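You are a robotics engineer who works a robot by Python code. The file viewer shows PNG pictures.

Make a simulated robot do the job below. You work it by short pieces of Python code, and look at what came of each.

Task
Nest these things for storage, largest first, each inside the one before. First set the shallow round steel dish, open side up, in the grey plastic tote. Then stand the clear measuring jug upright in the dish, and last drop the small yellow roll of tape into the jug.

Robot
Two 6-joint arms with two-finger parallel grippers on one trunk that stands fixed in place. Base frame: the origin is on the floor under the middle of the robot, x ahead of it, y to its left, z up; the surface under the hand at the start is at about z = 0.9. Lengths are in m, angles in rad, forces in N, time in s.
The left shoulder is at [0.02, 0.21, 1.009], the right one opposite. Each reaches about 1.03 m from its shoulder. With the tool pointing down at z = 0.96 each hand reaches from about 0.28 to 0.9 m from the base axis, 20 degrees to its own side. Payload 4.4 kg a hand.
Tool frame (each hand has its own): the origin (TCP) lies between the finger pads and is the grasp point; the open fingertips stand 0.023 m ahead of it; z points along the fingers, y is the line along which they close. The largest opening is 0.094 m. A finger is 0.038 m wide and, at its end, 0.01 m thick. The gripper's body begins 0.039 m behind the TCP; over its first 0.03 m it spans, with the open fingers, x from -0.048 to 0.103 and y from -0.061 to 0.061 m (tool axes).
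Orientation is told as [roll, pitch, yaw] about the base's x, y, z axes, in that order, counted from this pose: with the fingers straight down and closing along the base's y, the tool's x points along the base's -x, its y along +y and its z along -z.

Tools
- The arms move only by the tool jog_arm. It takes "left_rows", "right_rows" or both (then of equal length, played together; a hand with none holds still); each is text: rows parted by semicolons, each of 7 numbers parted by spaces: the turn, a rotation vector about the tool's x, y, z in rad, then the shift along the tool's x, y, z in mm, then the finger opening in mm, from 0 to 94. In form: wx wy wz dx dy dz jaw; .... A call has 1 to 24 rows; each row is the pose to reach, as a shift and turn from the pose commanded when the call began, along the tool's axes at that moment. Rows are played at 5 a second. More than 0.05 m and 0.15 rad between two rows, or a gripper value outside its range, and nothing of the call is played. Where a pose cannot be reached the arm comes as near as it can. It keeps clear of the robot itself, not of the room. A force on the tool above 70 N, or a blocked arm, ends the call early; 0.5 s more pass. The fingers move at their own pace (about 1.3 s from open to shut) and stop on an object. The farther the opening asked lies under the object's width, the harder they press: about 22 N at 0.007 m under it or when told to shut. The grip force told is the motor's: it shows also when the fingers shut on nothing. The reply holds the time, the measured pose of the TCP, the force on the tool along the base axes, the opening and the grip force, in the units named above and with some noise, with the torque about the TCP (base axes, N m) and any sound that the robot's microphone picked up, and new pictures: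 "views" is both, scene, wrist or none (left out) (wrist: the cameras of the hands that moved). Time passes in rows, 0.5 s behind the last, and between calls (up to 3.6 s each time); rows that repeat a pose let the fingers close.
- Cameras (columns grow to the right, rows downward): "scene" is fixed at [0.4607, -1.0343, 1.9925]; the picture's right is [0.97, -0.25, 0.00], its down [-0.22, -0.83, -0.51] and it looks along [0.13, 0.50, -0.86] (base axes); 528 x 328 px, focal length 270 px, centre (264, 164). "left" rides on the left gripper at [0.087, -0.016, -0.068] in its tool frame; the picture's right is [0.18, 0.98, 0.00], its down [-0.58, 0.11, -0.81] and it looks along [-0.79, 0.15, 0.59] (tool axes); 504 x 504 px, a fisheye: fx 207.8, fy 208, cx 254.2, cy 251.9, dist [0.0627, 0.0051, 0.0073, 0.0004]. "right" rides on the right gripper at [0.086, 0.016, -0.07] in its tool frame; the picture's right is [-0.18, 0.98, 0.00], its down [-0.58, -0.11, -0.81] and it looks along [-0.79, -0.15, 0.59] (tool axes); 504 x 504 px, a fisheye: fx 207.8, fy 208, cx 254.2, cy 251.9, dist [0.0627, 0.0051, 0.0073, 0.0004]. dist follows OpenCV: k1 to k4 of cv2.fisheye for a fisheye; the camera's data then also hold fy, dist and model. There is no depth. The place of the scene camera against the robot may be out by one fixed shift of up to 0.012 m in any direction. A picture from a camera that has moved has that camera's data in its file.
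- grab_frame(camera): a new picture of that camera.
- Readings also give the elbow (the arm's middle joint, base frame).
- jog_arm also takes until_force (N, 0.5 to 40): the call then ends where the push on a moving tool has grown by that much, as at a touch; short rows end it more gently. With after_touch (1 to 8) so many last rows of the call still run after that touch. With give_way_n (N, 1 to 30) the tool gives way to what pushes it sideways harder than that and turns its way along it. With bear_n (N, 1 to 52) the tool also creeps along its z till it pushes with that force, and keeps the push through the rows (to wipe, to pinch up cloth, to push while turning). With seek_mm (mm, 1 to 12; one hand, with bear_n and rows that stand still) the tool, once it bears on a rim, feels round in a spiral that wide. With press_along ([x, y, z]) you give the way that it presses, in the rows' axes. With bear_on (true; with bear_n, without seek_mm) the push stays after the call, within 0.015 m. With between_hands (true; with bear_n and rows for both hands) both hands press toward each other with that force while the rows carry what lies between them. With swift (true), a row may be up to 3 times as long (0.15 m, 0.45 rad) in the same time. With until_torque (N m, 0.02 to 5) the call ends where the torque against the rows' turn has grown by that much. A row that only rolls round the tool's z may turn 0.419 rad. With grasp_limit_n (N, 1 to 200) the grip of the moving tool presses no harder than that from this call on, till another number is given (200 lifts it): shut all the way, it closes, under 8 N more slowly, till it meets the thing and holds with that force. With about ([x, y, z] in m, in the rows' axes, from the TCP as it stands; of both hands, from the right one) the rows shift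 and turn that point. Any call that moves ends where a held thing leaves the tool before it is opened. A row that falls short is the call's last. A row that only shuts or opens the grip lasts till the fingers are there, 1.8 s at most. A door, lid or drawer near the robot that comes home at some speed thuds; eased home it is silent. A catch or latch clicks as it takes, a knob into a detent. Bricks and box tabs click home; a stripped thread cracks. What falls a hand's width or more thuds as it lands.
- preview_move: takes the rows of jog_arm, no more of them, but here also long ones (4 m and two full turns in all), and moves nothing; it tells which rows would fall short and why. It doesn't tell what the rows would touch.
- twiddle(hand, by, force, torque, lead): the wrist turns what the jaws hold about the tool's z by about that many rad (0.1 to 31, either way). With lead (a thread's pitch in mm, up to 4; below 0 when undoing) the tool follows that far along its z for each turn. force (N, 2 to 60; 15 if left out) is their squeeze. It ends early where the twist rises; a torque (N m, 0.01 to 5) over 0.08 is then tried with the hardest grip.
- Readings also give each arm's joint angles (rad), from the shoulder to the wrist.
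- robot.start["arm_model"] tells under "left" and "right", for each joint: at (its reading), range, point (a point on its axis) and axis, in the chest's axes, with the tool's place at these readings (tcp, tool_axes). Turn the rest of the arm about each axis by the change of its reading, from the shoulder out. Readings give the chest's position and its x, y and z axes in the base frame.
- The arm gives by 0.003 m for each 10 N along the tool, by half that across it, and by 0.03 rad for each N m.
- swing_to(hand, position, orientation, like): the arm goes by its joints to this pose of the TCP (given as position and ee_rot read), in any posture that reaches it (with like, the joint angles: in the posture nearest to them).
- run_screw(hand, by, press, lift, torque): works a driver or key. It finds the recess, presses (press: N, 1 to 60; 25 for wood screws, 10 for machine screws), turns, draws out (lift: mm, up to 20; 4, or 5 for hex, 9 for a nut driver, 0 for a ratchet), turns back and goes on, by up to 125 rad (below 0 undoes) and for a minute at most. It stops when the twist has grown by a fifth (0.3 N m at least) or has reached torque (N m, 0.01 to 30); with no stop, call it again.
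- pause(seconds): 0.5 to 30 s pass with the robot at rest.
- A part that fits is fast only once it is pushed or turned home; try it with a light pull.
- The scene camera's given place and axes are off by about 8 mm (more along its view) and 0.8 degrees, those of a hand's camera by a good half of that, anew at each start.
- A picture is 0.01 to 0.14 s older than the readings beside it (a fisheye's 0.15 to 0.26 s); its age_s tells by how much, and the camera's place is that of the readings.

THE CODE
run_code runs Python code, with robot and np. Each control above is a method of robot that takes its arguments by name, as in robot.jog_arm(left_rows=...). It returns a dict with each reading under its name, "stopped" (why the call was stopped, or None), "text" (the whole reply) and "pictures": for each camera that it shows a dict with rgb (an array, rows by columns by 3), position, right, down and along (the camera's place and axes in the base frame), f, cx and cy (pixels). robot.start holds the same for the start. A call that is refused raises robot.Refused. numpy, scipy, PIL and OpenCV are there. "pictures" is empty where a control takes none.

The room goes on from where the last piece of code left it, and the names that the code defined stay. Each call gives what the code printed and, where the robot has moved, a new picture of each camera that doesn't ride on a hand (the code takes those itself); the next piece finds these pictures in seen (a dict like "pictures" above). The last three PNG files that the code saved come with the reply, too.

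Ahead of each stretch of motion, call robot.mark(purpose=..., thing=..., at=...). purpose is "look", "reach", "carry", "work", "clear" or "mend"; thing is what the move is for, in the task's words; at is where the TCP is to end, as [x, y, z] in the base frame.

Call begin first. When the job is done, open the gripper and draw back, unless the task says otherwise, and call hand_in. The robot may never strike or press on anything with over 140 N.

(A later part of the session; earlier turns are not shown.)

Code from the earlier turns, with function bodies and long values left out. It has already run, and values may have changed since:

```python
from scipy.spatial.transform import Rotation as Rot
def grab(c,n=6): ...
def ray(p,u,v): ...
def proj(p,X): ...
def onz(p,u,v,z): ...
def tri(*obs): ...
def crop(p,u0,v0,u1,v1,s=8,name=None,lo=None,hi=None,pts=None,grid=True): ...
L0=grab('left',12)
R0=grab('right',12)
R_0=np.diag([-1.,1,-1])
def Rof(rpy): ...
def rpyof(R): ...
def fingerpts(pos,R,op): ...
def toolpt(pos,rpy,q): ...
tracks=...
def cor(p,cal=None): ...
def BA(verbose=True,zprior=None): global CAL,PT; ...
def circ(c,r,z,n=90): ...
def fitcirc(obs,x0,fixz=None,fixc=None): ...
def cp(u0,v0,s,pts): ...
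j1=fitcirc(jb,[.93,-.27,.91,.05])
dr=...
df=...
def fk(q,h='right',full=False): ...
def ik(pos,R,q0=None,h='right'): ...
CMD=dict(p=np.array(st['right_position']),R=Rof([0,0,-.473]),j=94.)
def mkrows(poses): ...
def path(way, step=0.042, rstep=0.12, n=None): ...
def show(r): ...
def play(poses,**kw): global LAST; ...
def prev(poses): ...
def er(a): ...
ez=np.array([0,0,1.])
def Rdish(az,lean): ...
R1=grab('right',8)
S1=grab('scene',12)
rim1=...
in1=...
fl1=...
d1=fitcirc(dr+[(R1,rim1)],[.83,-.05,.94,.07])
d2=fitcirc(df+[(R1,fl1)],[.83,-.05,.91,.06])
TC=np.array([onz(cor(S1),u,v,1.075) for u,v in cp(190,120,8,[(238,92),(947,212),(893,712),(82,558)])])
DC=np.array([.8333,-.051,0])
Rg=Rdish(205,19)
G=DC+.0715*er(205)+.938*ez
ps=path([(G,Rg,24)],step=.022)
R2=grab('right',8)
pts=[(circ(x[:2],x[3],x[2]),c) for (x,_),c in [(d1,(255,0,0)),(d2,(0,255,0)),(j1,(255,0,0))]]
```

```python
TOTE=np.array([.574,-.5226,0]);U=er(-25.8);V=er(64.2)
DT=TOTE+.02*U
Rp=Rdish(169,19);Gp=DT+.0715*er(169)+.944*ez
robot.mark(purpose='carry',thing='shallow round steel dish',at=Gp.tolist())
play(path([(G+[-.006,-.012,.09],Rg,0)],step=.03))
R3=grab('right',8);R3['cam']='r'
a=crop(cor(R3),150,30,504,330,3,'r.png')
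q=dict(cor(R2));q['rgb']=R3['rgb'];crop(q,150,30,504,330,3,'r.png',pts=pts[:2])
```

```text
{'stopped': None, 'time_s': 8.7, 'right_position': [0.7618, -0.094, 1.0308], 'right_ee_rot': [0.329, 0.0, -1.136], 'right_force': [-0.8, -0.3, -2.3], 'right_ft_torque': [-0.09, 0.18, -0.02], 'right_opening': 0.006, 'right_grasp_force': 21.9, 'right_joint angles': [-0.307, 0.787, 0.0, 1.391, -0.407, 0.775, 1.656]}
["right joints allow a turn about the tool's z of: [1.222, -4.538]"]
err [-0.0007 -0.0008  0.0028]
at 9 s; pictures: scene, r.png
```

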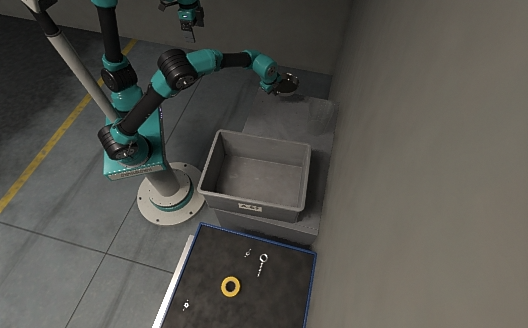

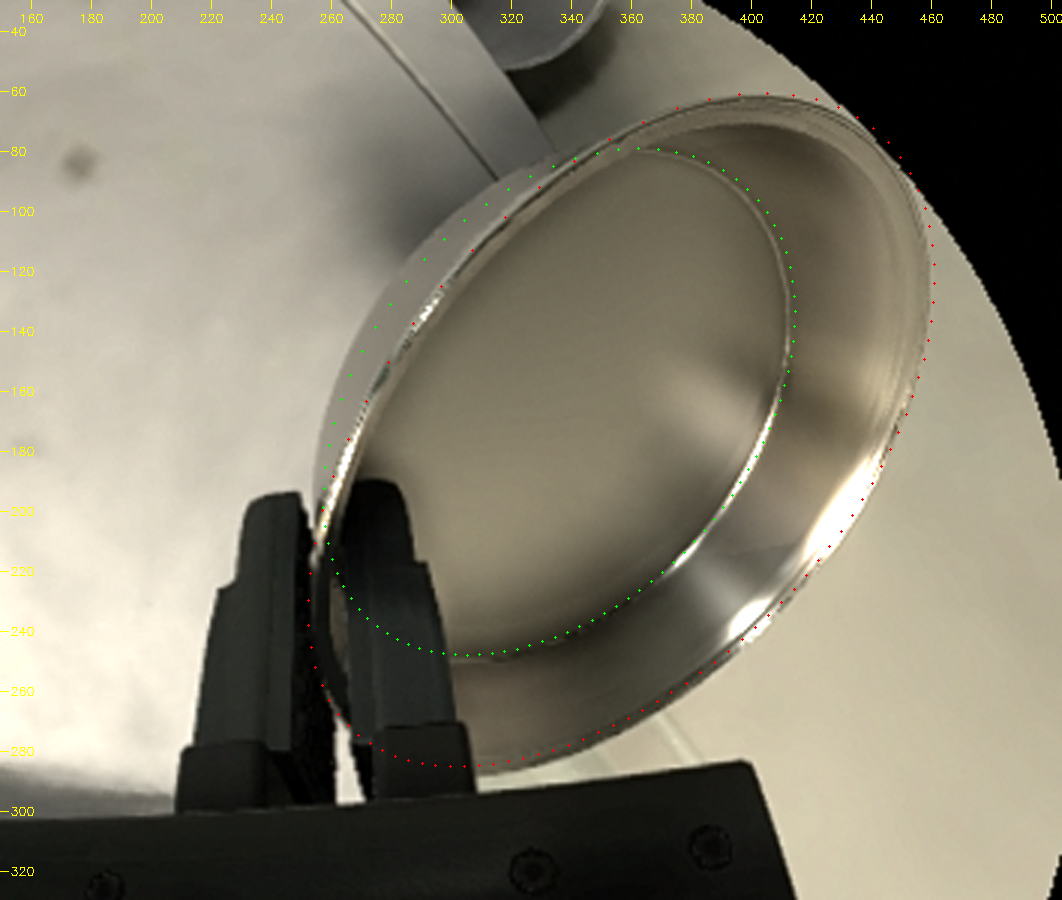

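```python
ps=path([([.725,-.175,1.135],None,None),([.62,-.37,1.17],None,None),([Gp[0],Gp[1],1.135],Rp,0)],step=.036)
prev(ps)
play(ps)
R4=grab('right',8);R4['cam']='r'
L4=grab('left',8);L4['cam']='l'
S4=grab('scene',8);S4['cam']='s'
tl=np.concatenate([np.linspace(TC[i],TC[(i+1)%4],30) for i in range(4)])
crop(cor(R4),0,0,504,504,2,'r.png',pts=[(tl,(255,0,0)),(circ(DT,.063,.906),(0,255,0))],grid=False)
crop(cor(S4),150,70,340,250,6,'s.png')
crop(cor(L4),0,100,300,400,3,'l.png')
```

```text
19 every row is in reach
{'stopped': None, 'time_s': 13.0, 'right_position': [0.5219, -0.5174, 1.1349], 'right_ee_rot': [0.335, 0.004, -1.766], 'right_force': [-1.1, 0.4, -3.2], 'right_ft_torque': [0.04, 0.18, -0.01], 'right_opening': 0.006, 'right_grasp_force': 21.9, 'right_joint angles': [0.248, 0.14, 0.0, 1.833, -0.424, 0.78, 1.707]}
["right joints allow a turn about the tool's z of: [1.222, -4.712]"]
err [ 0.0001  0.0003 -0.0001]
at 13 s; pictures: scene, r.png, s.png, l.png
```

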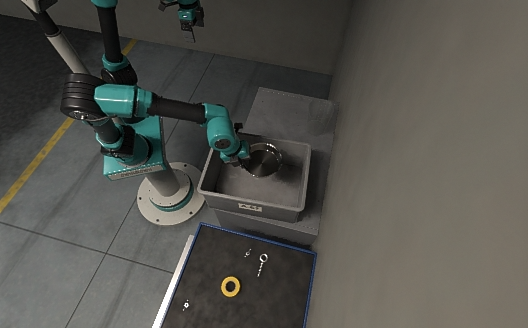

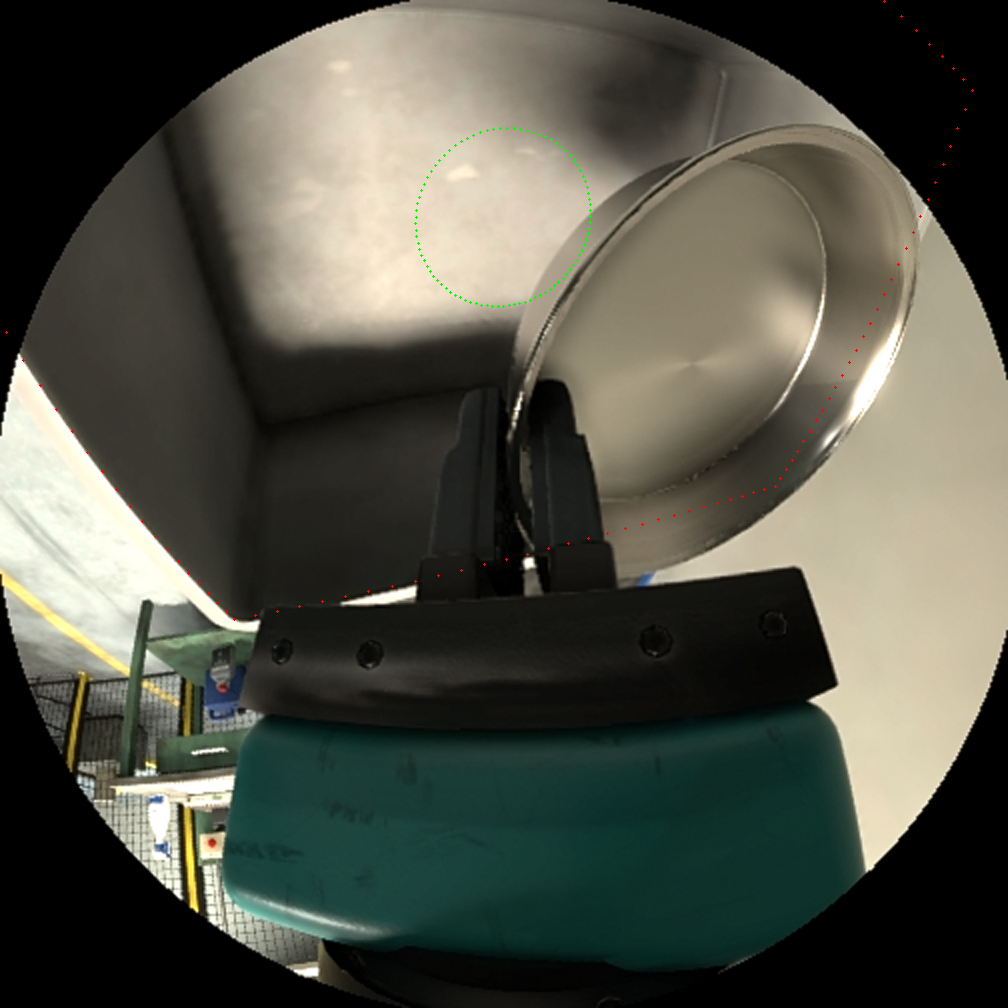

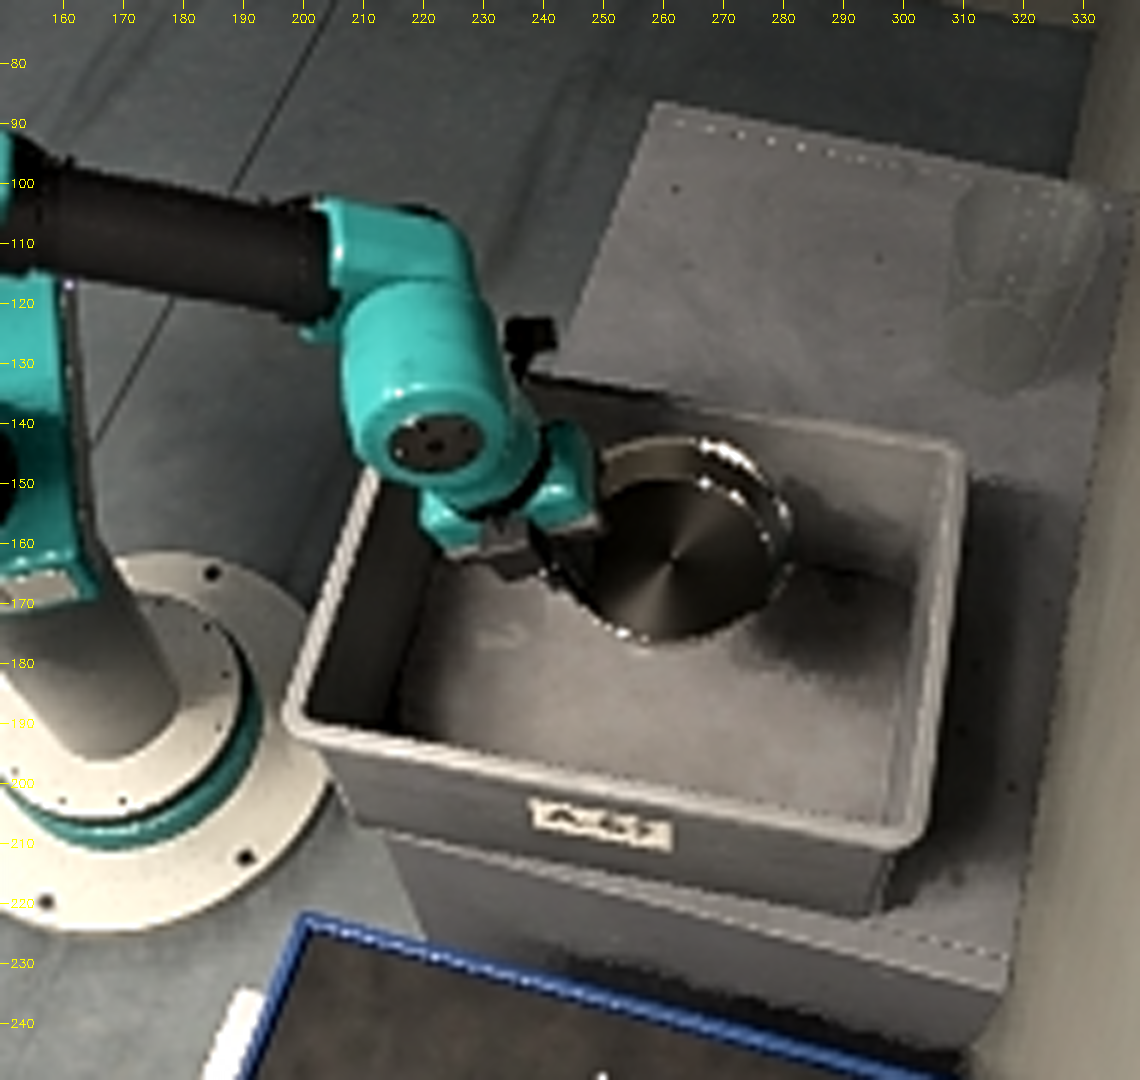

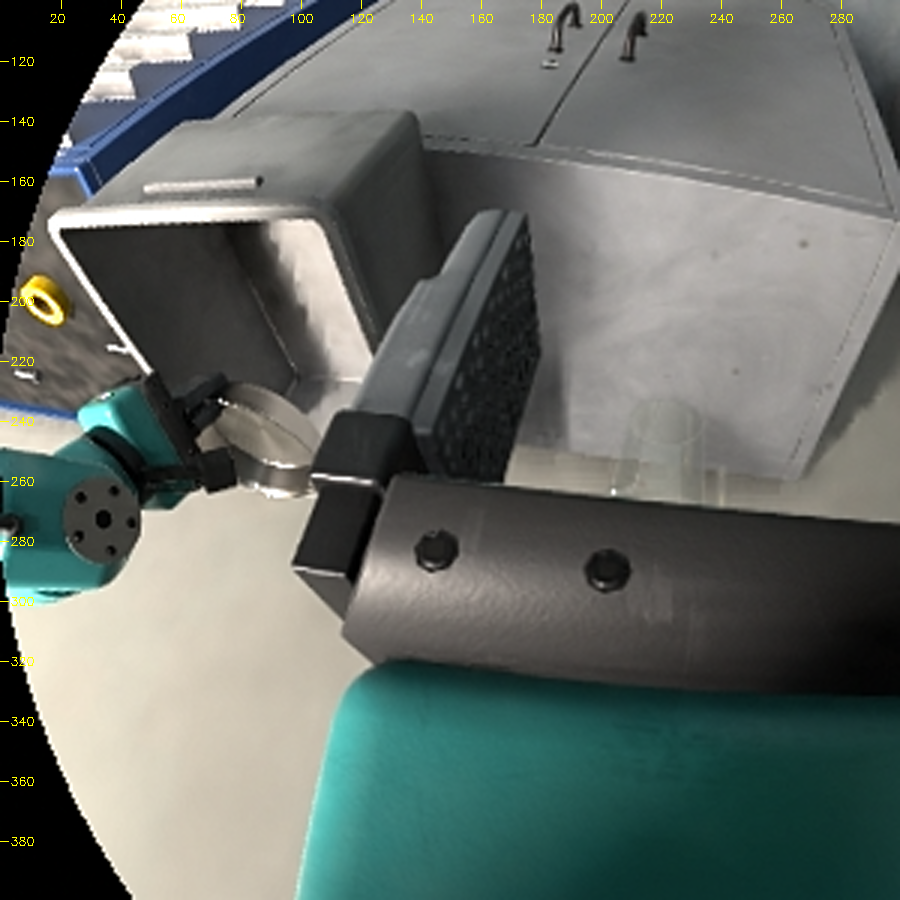

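```python
q,e=ik(Gp,Rp,LAST['right_joint angles']);pp=fk(q,full=True)[2];print(q,e,[(round((a-TOTE)@U,3),round((a-TOTE)@V,3),round(a[2],3)) for a in pp[3:]])
r=play(path([([Gp[0],Gp[1],.957],Rp,0)],step=.03))
if not r['stopped']:
    r=play([(np.array([Gp[0],Gp[1],z]),Rp,0) for z in np.arange(.954,.935,-.003)],until_force=3)
R5=grab('right',6);R5['cam']='r'
crop(cor(R5),0,0,504,504,2,'r.png',pts=[(circ(DT,.075,.946),(0,255,0))],grid=False)
```

```text
[ 0.4064  0.3488  0.      2.1049 -0.8275  0.3106  2.0458] 1.7997276414190058e-10 [(np.float64(-0.375), np.float64(-0.078), np.float64(1.381)), (np.float64(-0.279), np.float64(-0.051), np.float64(1.305)), (np.float64(-0.105), np.float64(-0.033), np.float64(1.111)), (np.float64(-0.083), np.float64(-0.027), np.float64(1.045))]
{'stopped': None, 'time_s': 15.2, 'right_position': [0.5225, -0.518, 0.9583], 'right_ee_rot': [0.335, 0.004, -1.766], 'right_force': [0.7, -0.3, -3.3], 'right_ft_torque': [0.02, 0.22, 0.0], 'right_opening': 0.006, 'right_grasp_force': 22.4, 'right_joint angles': [0.391, 0.33, 0.0, 2.087, -0.752, 0.34, 1.984]}
["right joints allow a turn about the tool's z of: [1.047, -4.887]"]
err [ 0.0007 -0.0003  0.0013]
{'stopped': "stopped in row 7 (right hand): the force on the tool changed by as much as was asked; the commanded pose now lies on the row's line, as far along as the tool got", 'time_s': 17.1, 'right_position': [0.522, -0.518, 0.943], 'right_ee_rot': [0.337, 0.006, -1.766], 'right_force': [-0.7, 0.1, -1.6], 'right_ft_torque': [0.04, 0.12, -0.01], 'right_opening': 0.0059, 'right_grasp_force': 22.2, 'right_joint angles': [0.41, 0.351, 0.0, 2.108, -0.834, 0.3, 2.054]}
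["right joints allow a turn about the tool's z of: [0.873, -5.061]", 'the right forearm leant on something, up to 5 N', "stopped in row 7 (right hand): the force on the tool changed by as much as was asked; the commanded pose now lies on the row's line, as far along as the tool got"]
err [ 0.0002 -0.0003  0.007 ]
at 17 s; pictures: scene, r.png
```

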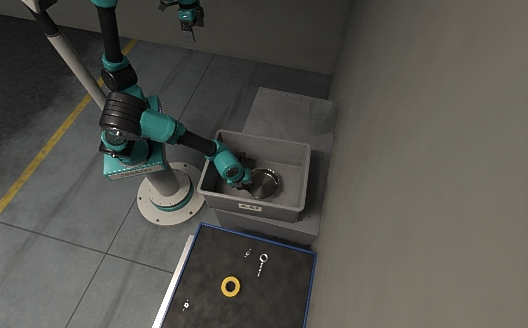

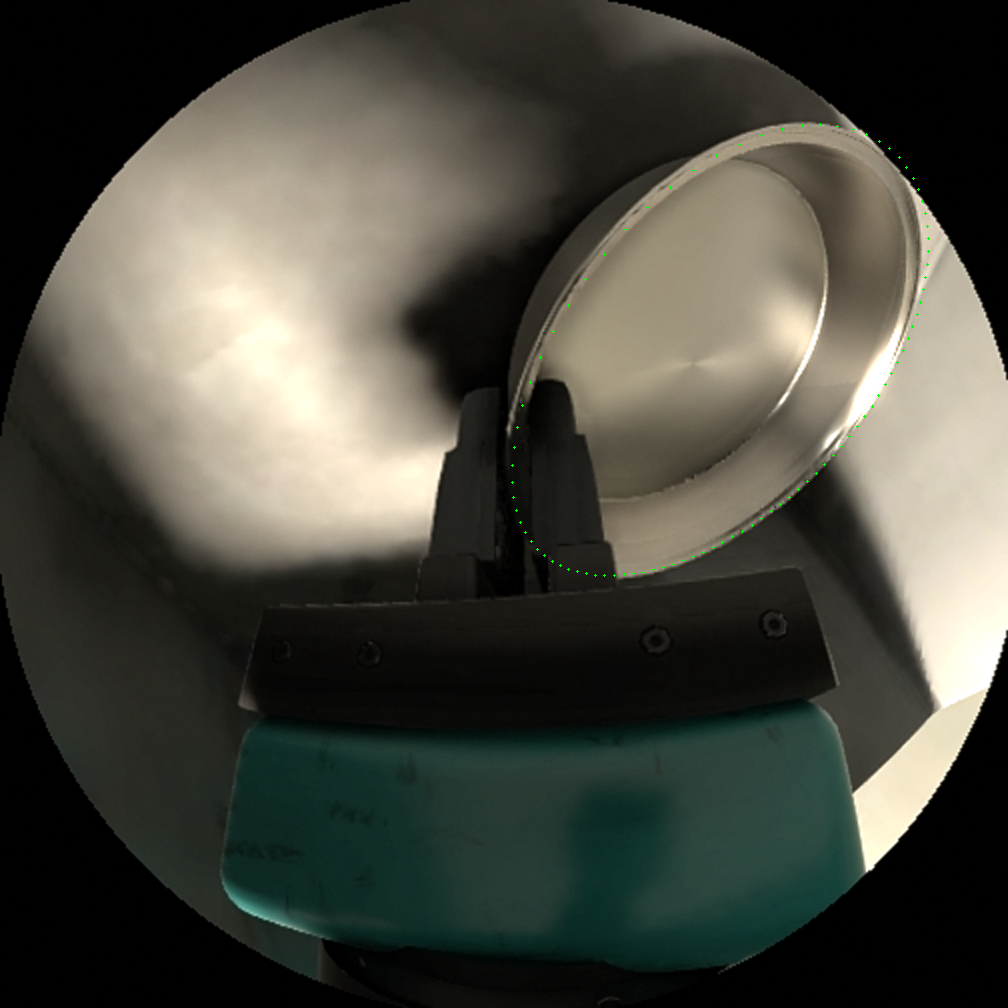

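```python
L5=grab('left',8);L5['cam']='l'
S5=grab('scene',8);S5['cam']='s'
crop(cor(S5),170,110,330,240,7,'s.png',pts=[(tl,(255,0,0))])
crop(cor(L5),0,110,180,300,6,'l.png',pts=[(tl,(255,0,0))])
print(LAST['text'])
```

```text
time_s: 17.1
left_position: [0.4495, 0.0015, 1.3408]
left_ee_rot: [-0.001, 0.001, -0.471]
left_force: [-1.0, 0.7, -0.3]
left_ft_torque: [0.02, -0.02, 0.01]
left_opening: 0.094
left_grasp_force: 0.0
left_joint angles: [-0.836, 0.326, 0.0, 1.457, -0.232, 1.62, 0.382]
left_elbow: [0.145, 0.2241, 1.4614]
right_position: [0.522, -0.518, 0.943]
right_ee_rot: [0.337, 0.006, -1.766]
right_force: [-0.7, 0.1, -1.6]
right_ft_torque: [0.04, 0.12, -0.01]
right_opening: 0.0059
right_grasp_force: 22.2
right_joint angles: [0.41, 0.351, 0.0, 2.108, -0.834, 0.3, 2.054]
right_elbow: [0.2022, -0.4268, 1.3816]
right joints allow a turn about the tool's z of: [0.873, -5.061]
the right forearm leant on something, up to 5 N
chest position: [0.0009, -0.0008, 1.0086]
chest axes: [[1.0, 0.0, 0.0], [0.0, 1.0, 0.0], [0.0, 0.0, 1.0]]
stopped in row 7 (right hand): the force on the tool changed by as much as was asked; the commanded pose now lies on the row's line, as far along as the tool got
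at 17 s; pictures: s.png, l.png
```

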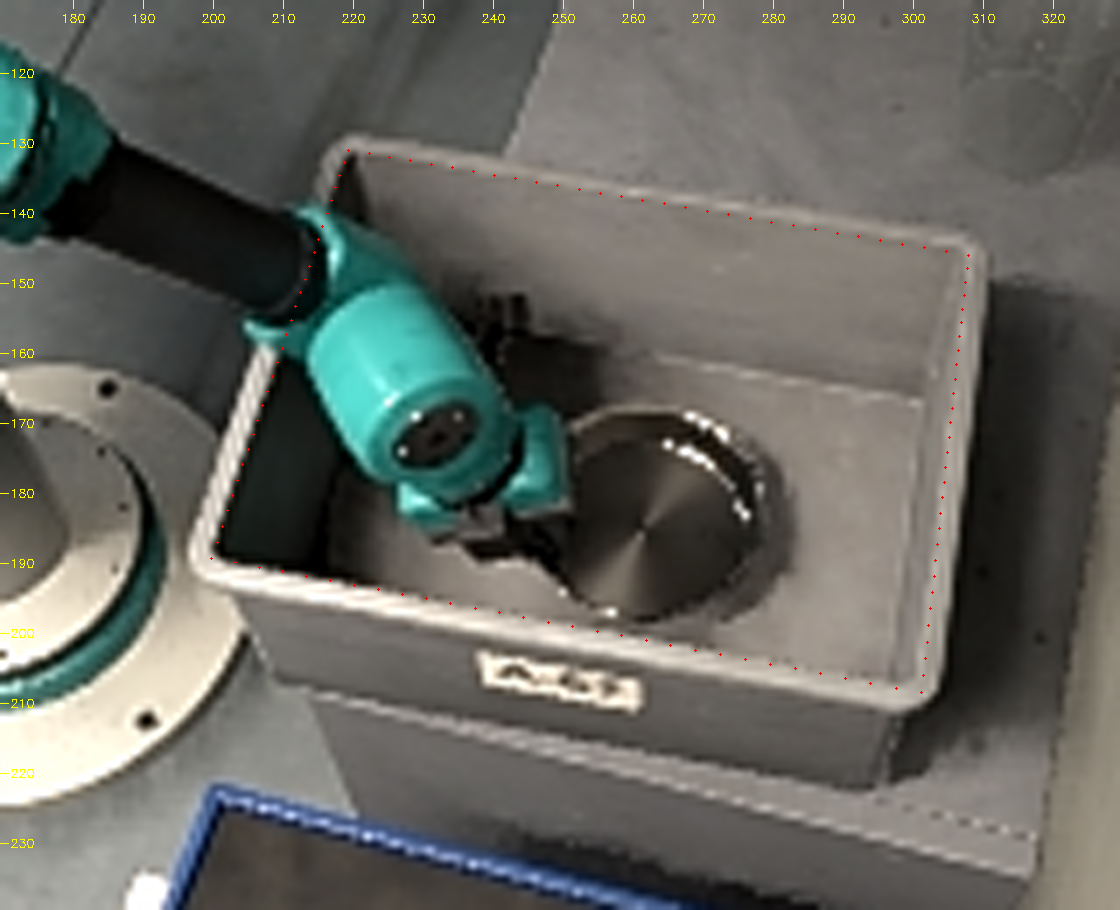

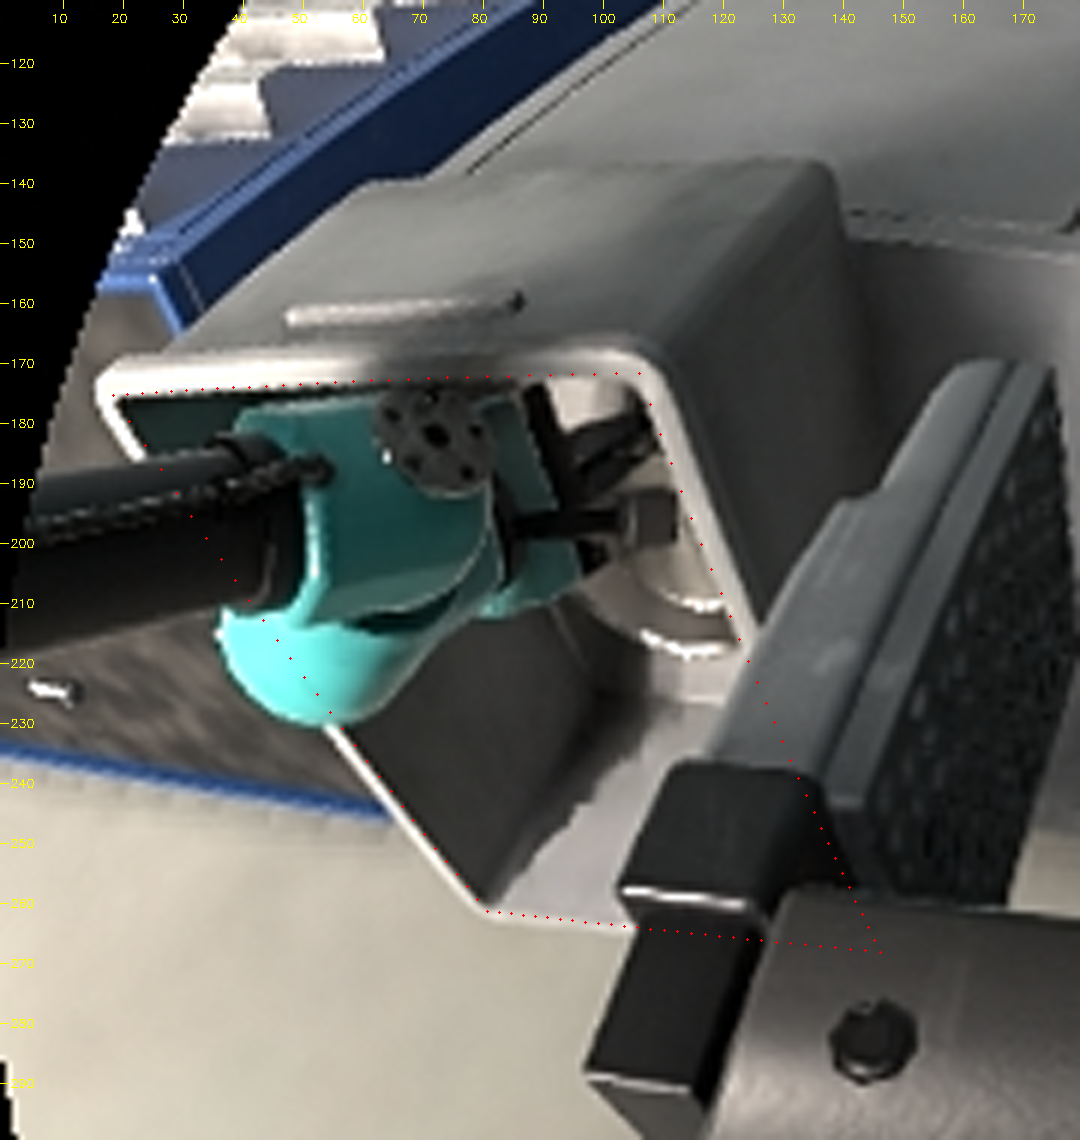

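```python
p0=CMD['p'].copy();Rc=CMD['R'].copy()
up=p0+np.array([.03,.0,.2])
robot.mark(purpose='clear',thing='shallow round steel dish',at=up.tolist())
CMD['j']=40
ps=[(p0,Rc,40)]+path([(p0+[0,0,.05],Rc,40),(up,Rdish(185,12),44)],step=.035)
play(ps)
R6=grab('right',8);R6['cam']='r'
S6=grab('scene',8);S6['cam']='s'
dp=[(circ(DT,.075,.945),(0,255,0)),(circ(DT,.063,.917),(0,255,255)),(tl,(255,0,0))]
crop(cor(R6),130,20,380,220,4,'r.png',pts=dp)
crop(cor(S6),170,110,330,240,7,'s.png',pts=dp)
JC=np.array([.937,-.274,0])
def Rjug(head,pitch,roll=0):
    return Rot.from_euler('z',head,degrees=True).as_matrix()@Rot.from_euler('x',roll,degrees=True).as_matrix()@Rot.from_euler('y',-pitch,degrees=True).as_matrix()@R_0
for head in(0,10,20,30):
  for pitch in (20,25,30,35):
    g=JC+.055*er(head+90)+1.025*ez
    print(head,pitch,*ik(g,Rjug(head,pitch,-4)))
print(Rjug(10,30,-4))
```

```text
{'stopped': None, 'time_s': 19.8, 'right_position': [0.5531, -0.5156, 1.1425], 'right_ee_rot': [0.204, -0.006, -1.48], 'right_force': [0.0, -0.1, -0.8], 'right_ft_torque': [0.02, -0.01, -0.01], 'right_opening': 0.0426, 'right_grasp_force': 0.0, 'right_joint angles': [0.229, 0.244, 0.0, 1.63, -0.325, 1.007, 1.353]}
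["right joints allow a turn about the tool's z of: [1.571, -4.363]"]
err [ 0.0011  0.0024 -0.0005]
0 20 [-0.1508  1.2863  0.      0.2865 -0.4736  1.2471  0.1469] 0.022774591223627776
0 25 [-0.1488  1.2882  0.      0.289  -0.4823  1.1778  0.1503] 0.009620223761312394
0 30 [-0.1451  1.2048  0.      0.4908 -0.5241  1.0019  0.2174] 1.945462221256856e-09
0 35 [-0.1391  1.1073  0.      0.737  -0.6161  0.7892  0.3328] 4.54935945228962e-09
10 20 [-0.1418  1.279   0.      0.2742 -0.4038  1.26   -0.0523] 0.01440899882121955
10 25 [-0.1375  1.2799  0.      0.2729 -0.3925  1.1927 -0.0597] 0.0016628114070067251
10 30 [-0.1319  1.1275  0.      0.6299 -0.4343  0.9183  0.0277] 5.989821597151882e-12
10 35 [-0.1255  1.061   0.      0.7983 -0.4788  0.7368  0.0857] 1.348460981733166e-11
20 20 [-0.13    1.2716  0.      0.2611 -0.3326  1.2825 -0.2533] 0.008050922069973068
20 25 [-0.1231  1.1797  0.      0.4666 -0.3191  1.1012 -0.2303] 2.8353588311816225e-10
20 30 [-0.1162  1.0894  0.      0.676  -0.3173  0.9008 -0.206 ] 5.069361794407868e-09
20 35 [-0.1087  1.0355  0.      0.8065 -0.3106  0.7402 -0.1995] 3.7664537350695194e-13
30 20 [-0.116   1.2643  0.      0.248  -0.2631  1.314  -0.4536] 0.003943812586117244
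30 25 [-0.1068  1.1428  0.      0.5165 -0.2318  1.097  -0.4393] 7.267463058932408e-09
30 30 [-0.0976  1.0725  0.      0.6732 -0.1945  0.9319 -0.4517] 1.1902708891771334e-09
30 35 [-0.0879  1.0264  0.      0.7772 -0.145   0.7953 -0.4849] 7.602093523409143e-08
[[-0.8468 -0.1732  0.5029]
 [-0.1847  0.9824  0.0273]
 [-0.4988 -0.0698 -0.8639]]
at 20 s; pictures: scene, r.png, s.png
```

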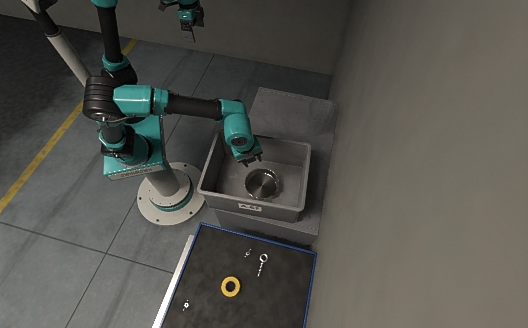

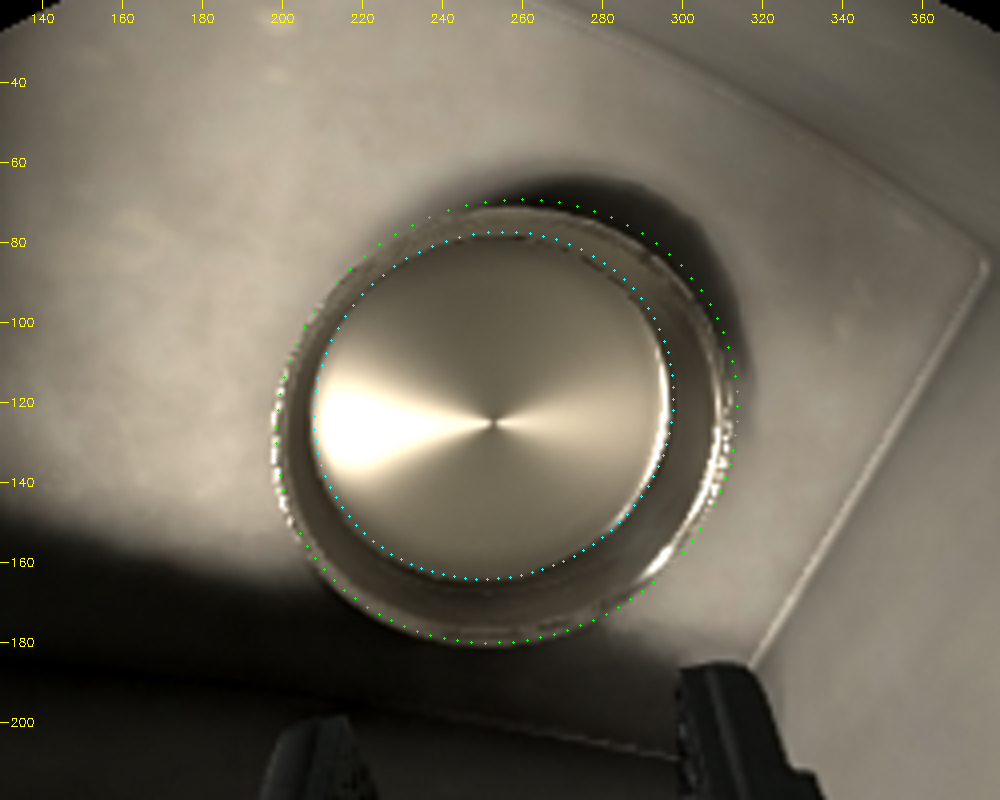

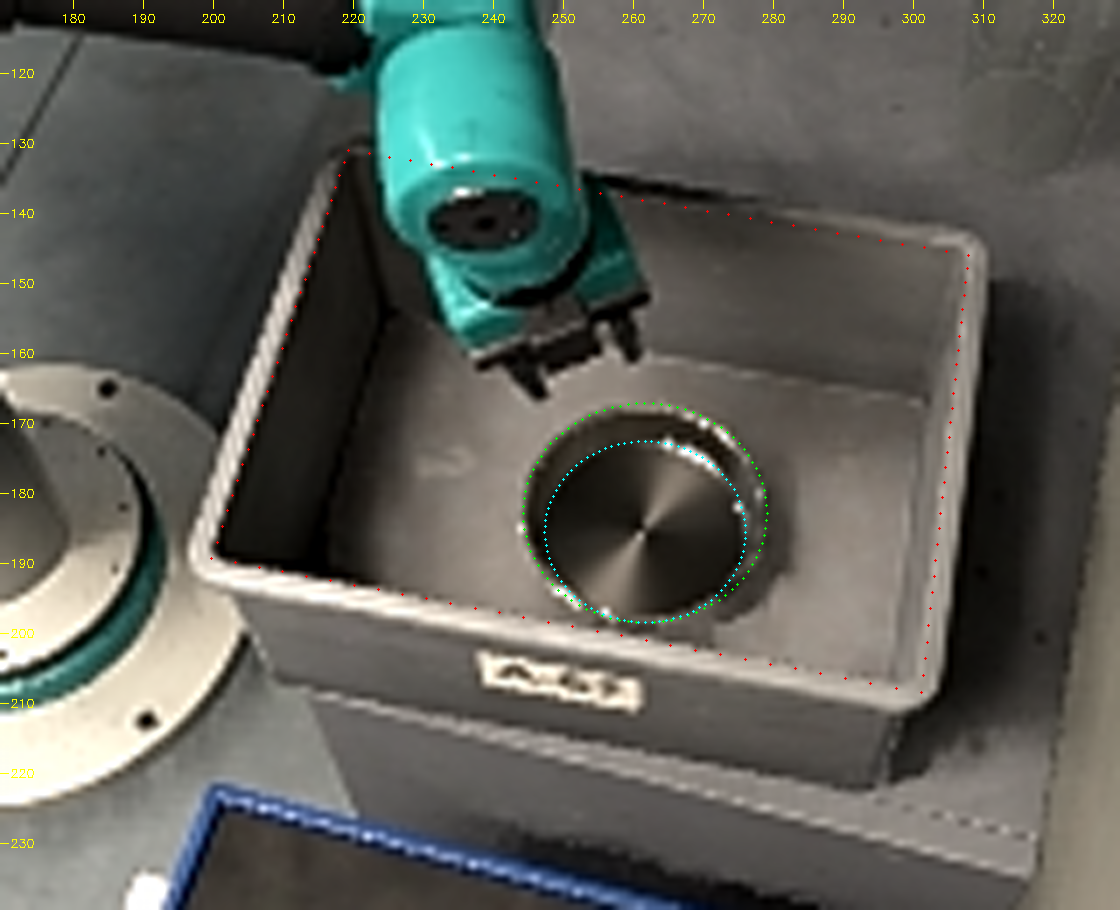

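```python
print('dish centre',tri((cor(R6),253,125),(cor(S6),261.2,186)),onz(cor(R6),253,125,.917))
Rj=Rjug(22,30,-4);GJ=JC+.055*er(112)+1.025*ez
pre=GJ-.1*Rj[:,2];print(pre,ik(pre,Rj))
ps=path([([.69,-.36,1.165],None,None),(pre,Rj,50)]);prev(ps)
robot.mark(purpose='reach',thing='clear measuring jug',at=GJ.tolist())
play(ps)
R7=grab('right',12);R7['cam']='r'
jp=[(circ(JC,.0477,.903),(255,0,0)),(circ(JC,.058,1.04),(0,0,255))]
crop(cor(R7),0,0,504,504,2,'l.png',grid=False)
crop(cor(R7),60,30,330,290,4,'r.png',pts=jp)
```

```text
dish centre (array([ 0.5899, -0.533 ,  0.9132]), [array([-0.3,  0. ]), array([ 0.1, -0. ])]) [ 0.5898 -0.5317  0.917 ]
[ 0.8678 -0.2361  1.1114] (array([-0.142 ,  0.872 ,  0.    ,  0.8982, -0.3101,  0.9052, -0.2174]), np.float64(7.188588257344718e-11))
18 every row is in reach
{'stopped': None, 'time_s': 23.9, 'right_position': [0.8673, -0.2321, 1.1091], 'right_ee_rot': [-0.081, -0.513, 0.427], 'right_force': [0.1, -0.3, 0.2], 'right_ft_torque': [0.04, -0.02, -0.02], 'right_opening': 0.0488, 'right_grasp_force': 0.1, 'right_joint angles': [-0.145, 0.874, 0.0, 0.902, -0.312, 0.909, -0.215]}
["right joints allow a turn about the tool's z of: [3.142, -2.793]"]
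err [-0.0005  0.004  -0.0023]
at 24 s; pictures: scene, l.png, r.png
```

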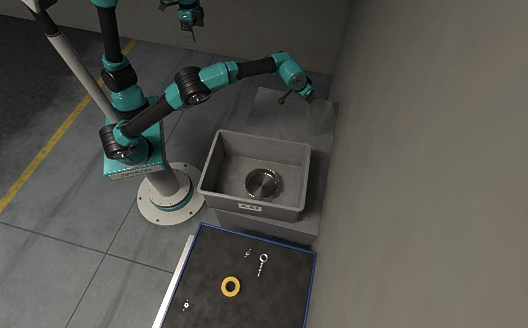

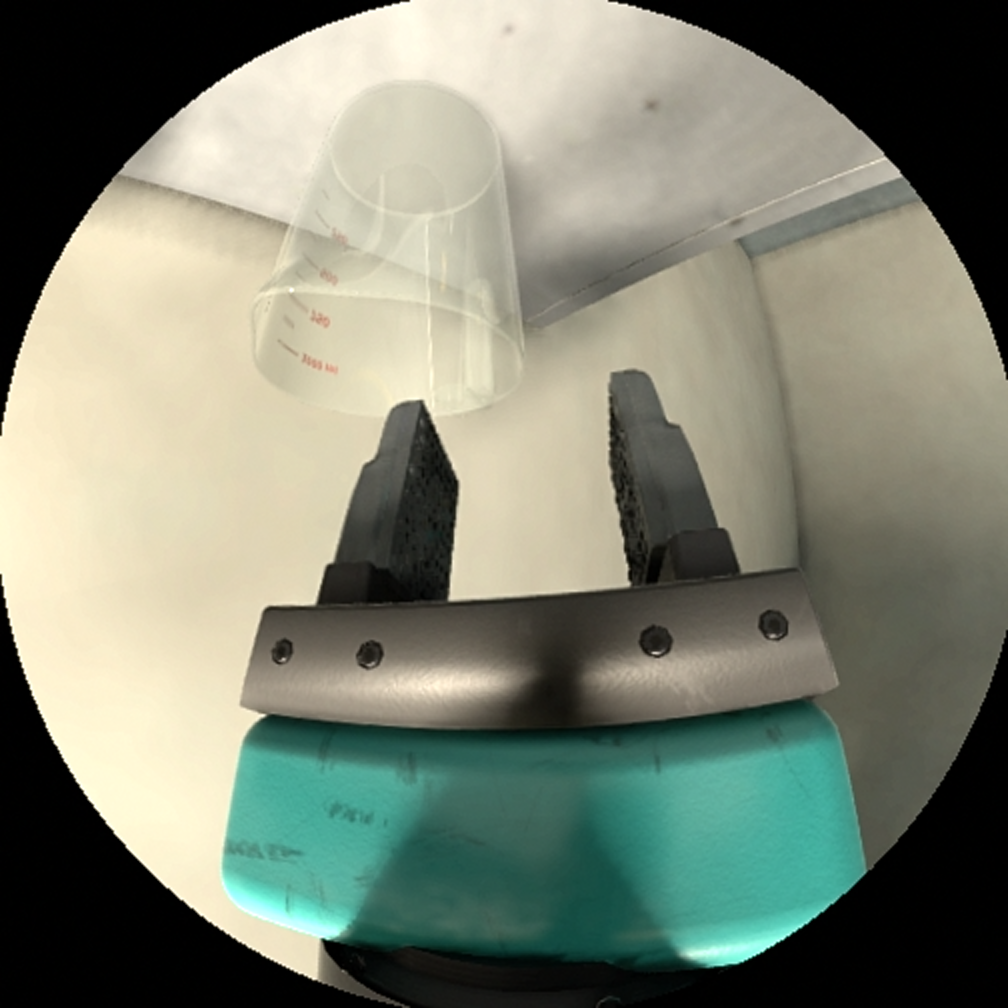

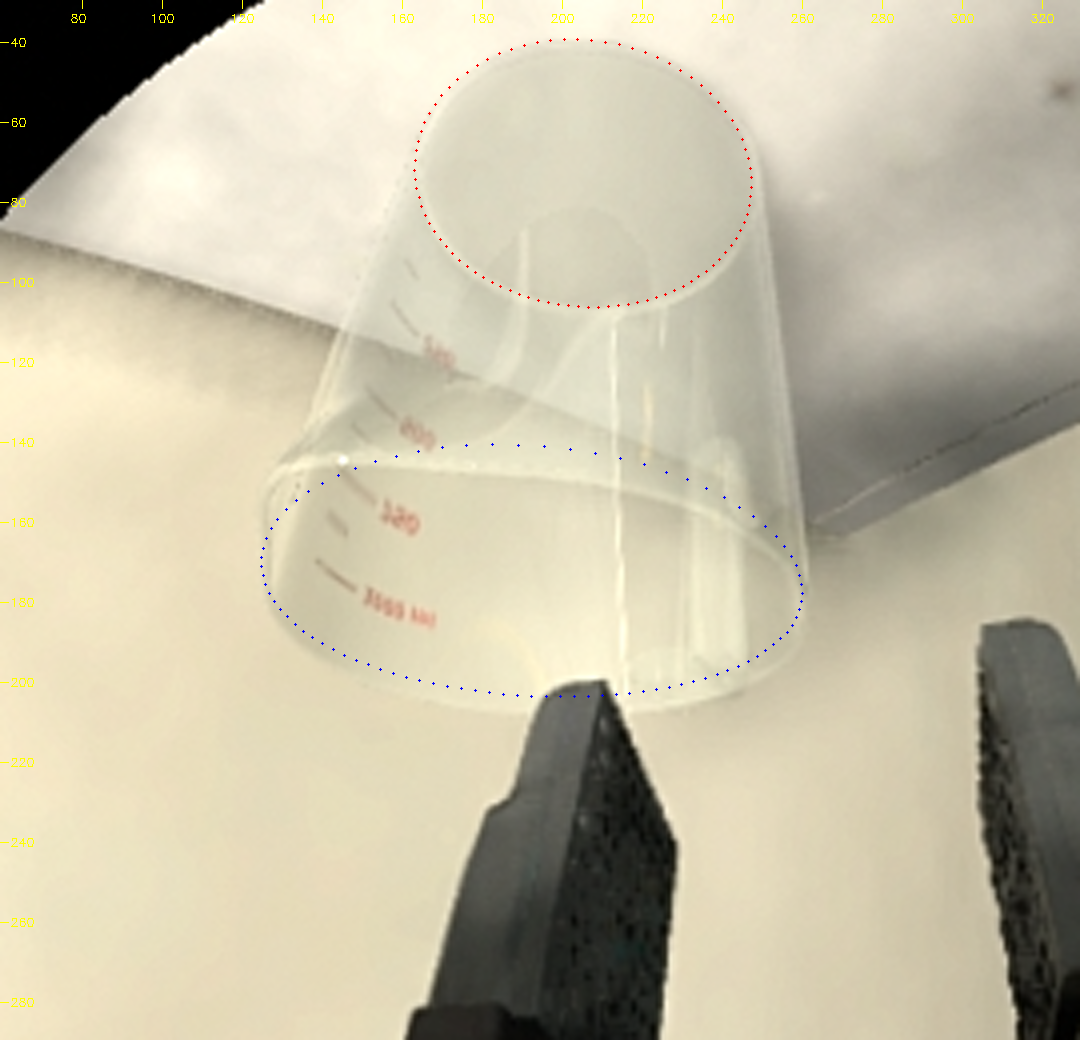

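```python
rim7=cp(60,30,4,[(266,570),(285,630),(350,680),(430,703),(500,713),(670,710),(740,693),(790,652),(807,595),(780,540),(720,503),(650,485)])
print(fitcirc([(R7,rim7)],[.937,-.274,1.04,.058],fixc=JC[:2]))
print(fitcirc([(R7,rim7),(R0,cp(390,100,8,[(275,950),(295,1010),(350,1030),(440,995),(530,930),(570,850),(555,790)]))],[.937,-.274,1.04,.058]))
print('spout',tri((cor(L0),204,263.5),(cor(R0),429.5,204),(cor(R7),145.3,144.3)))
print('handle',tri((cor(R0),452,217),(cor(R7),240,202)),tri((cor(L0),240.3,255),(cor(R7),241,138)))
crop(cor(R7),110,70,280,220,7,'r.png',lo=150,hi=235)
S7=grab('scene',12);S7['cam']='s'
crop(cor(S7),270,70,350,145,12,'s.png')
```

```text
(array([ 0.937 , -0.274 ,  1.0449,  0.0601]), np.float64(2.0122285102266604))
(array([ 0.9363, -0.2722,  1.0455,  0.0593]), np.float64(1.4211319342577278))
spout (array([ 0.8921, -0.3073,  1.0314]), [array([0.3, 0.6]), array([ 0. , -0.1]), array([-1.3, -2.8])])
handle (array([ 1.0091, -0.2234,  1.027 ]), [array([1.2, 0.7]), array([-1.8, -2.7])]) (array([ 1.0102, -0.22  ,  0.9318]), [array([0. , 0.2]), array([ 0. , -0.4])])
at 24 s; pictures: r.png, s.png
```

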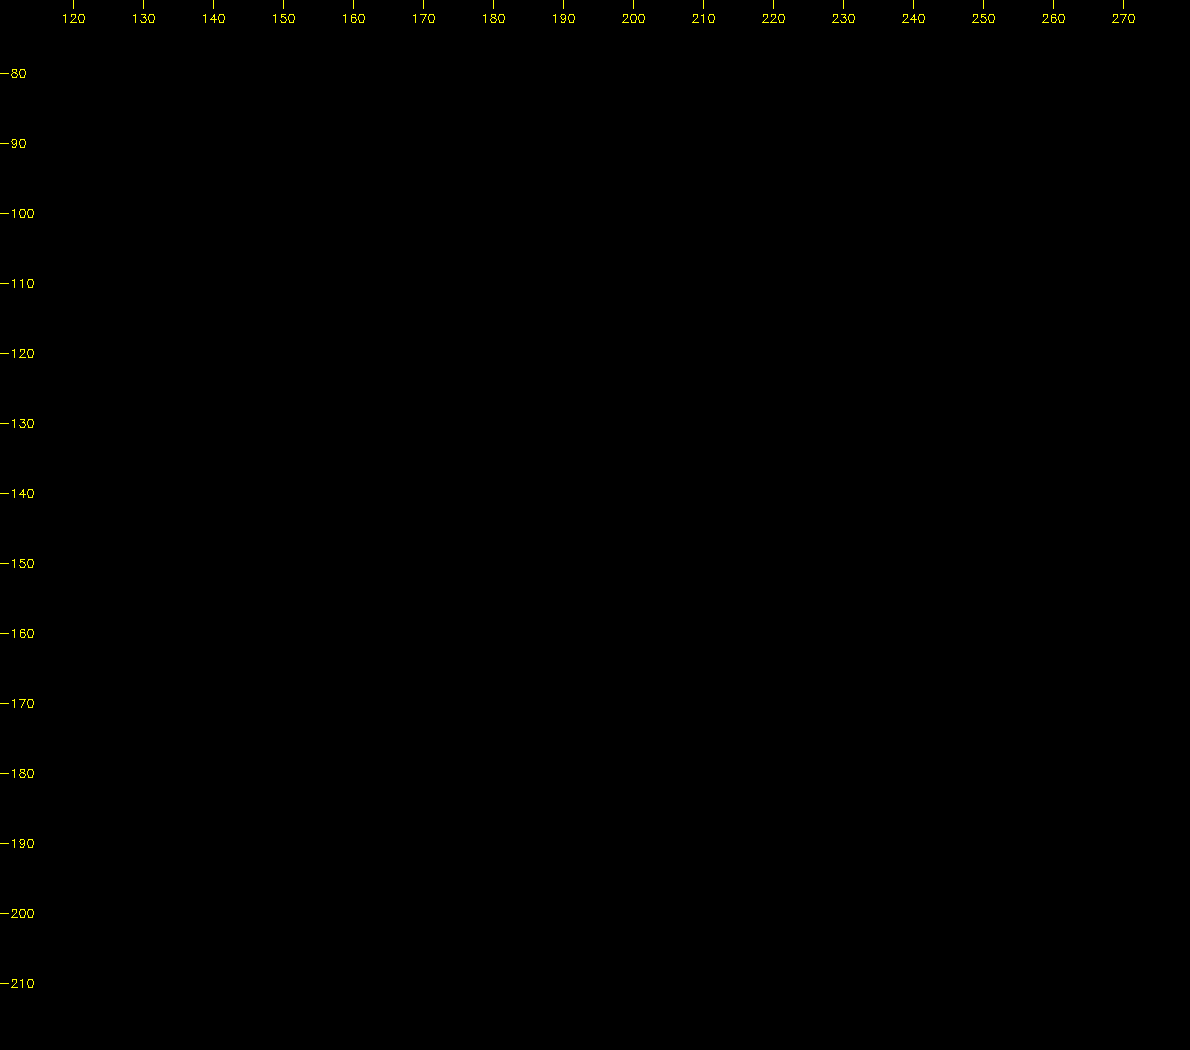

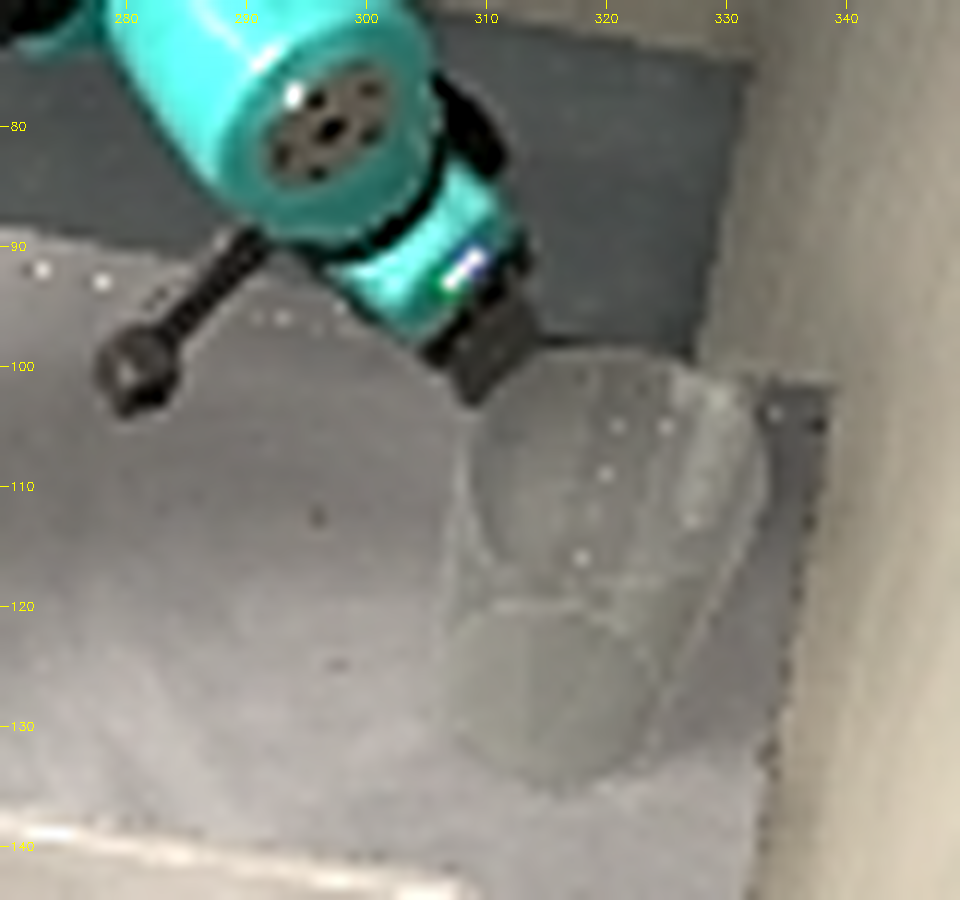

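```python
JC=np.array([.9365,-.2735,0])
GJ=JC+.054*er(112)+1.033*ez
robot.mark(purpose='reach',thing='clear measuring jug',at=GJ.tolist())
ps=path([(GJ,Rj,32)],step=.022);ps.append((GJ,Rj,0));prev(ps)
play(ps)
R8=grab('right',10);R8['cam']='r';GR=(np.array(LAST['right_position']),Rof(LAST['right_ee_rot']))
jp=[(circ(JC,.0477,.903),(255,0,0)),(circ(JC,.059,1.045),(0,0,255))]
crop(cor(R8),0,0,504,504,2,'r.png',pts=jp,grid=False)
```

```text
8 every row is in reach
{'stopped': None, 'time_s': 26.3, 'right_position': [0.9152, -0.2213, 1.0289], 'right_ee_rot': [-0.082, -0.512, 0.429], 'right_force': [1.2, -0.1, 1.2], 'right_ft_torque': [-0.04, 0.05, 0.04], 'right_opening': 0.01, 'right_grasp_force': 22.1, 'right_joint angles': [-0.117, 1.087, 0.0, 0.663, -0.293, 0.927, -0.26]}
["right joints allow a turn about the tool's z of: [3.142, -2.618]"]
err [-0.0011  0.0021 -0.0041]
at 26 s; pictures: scene, r.png
```

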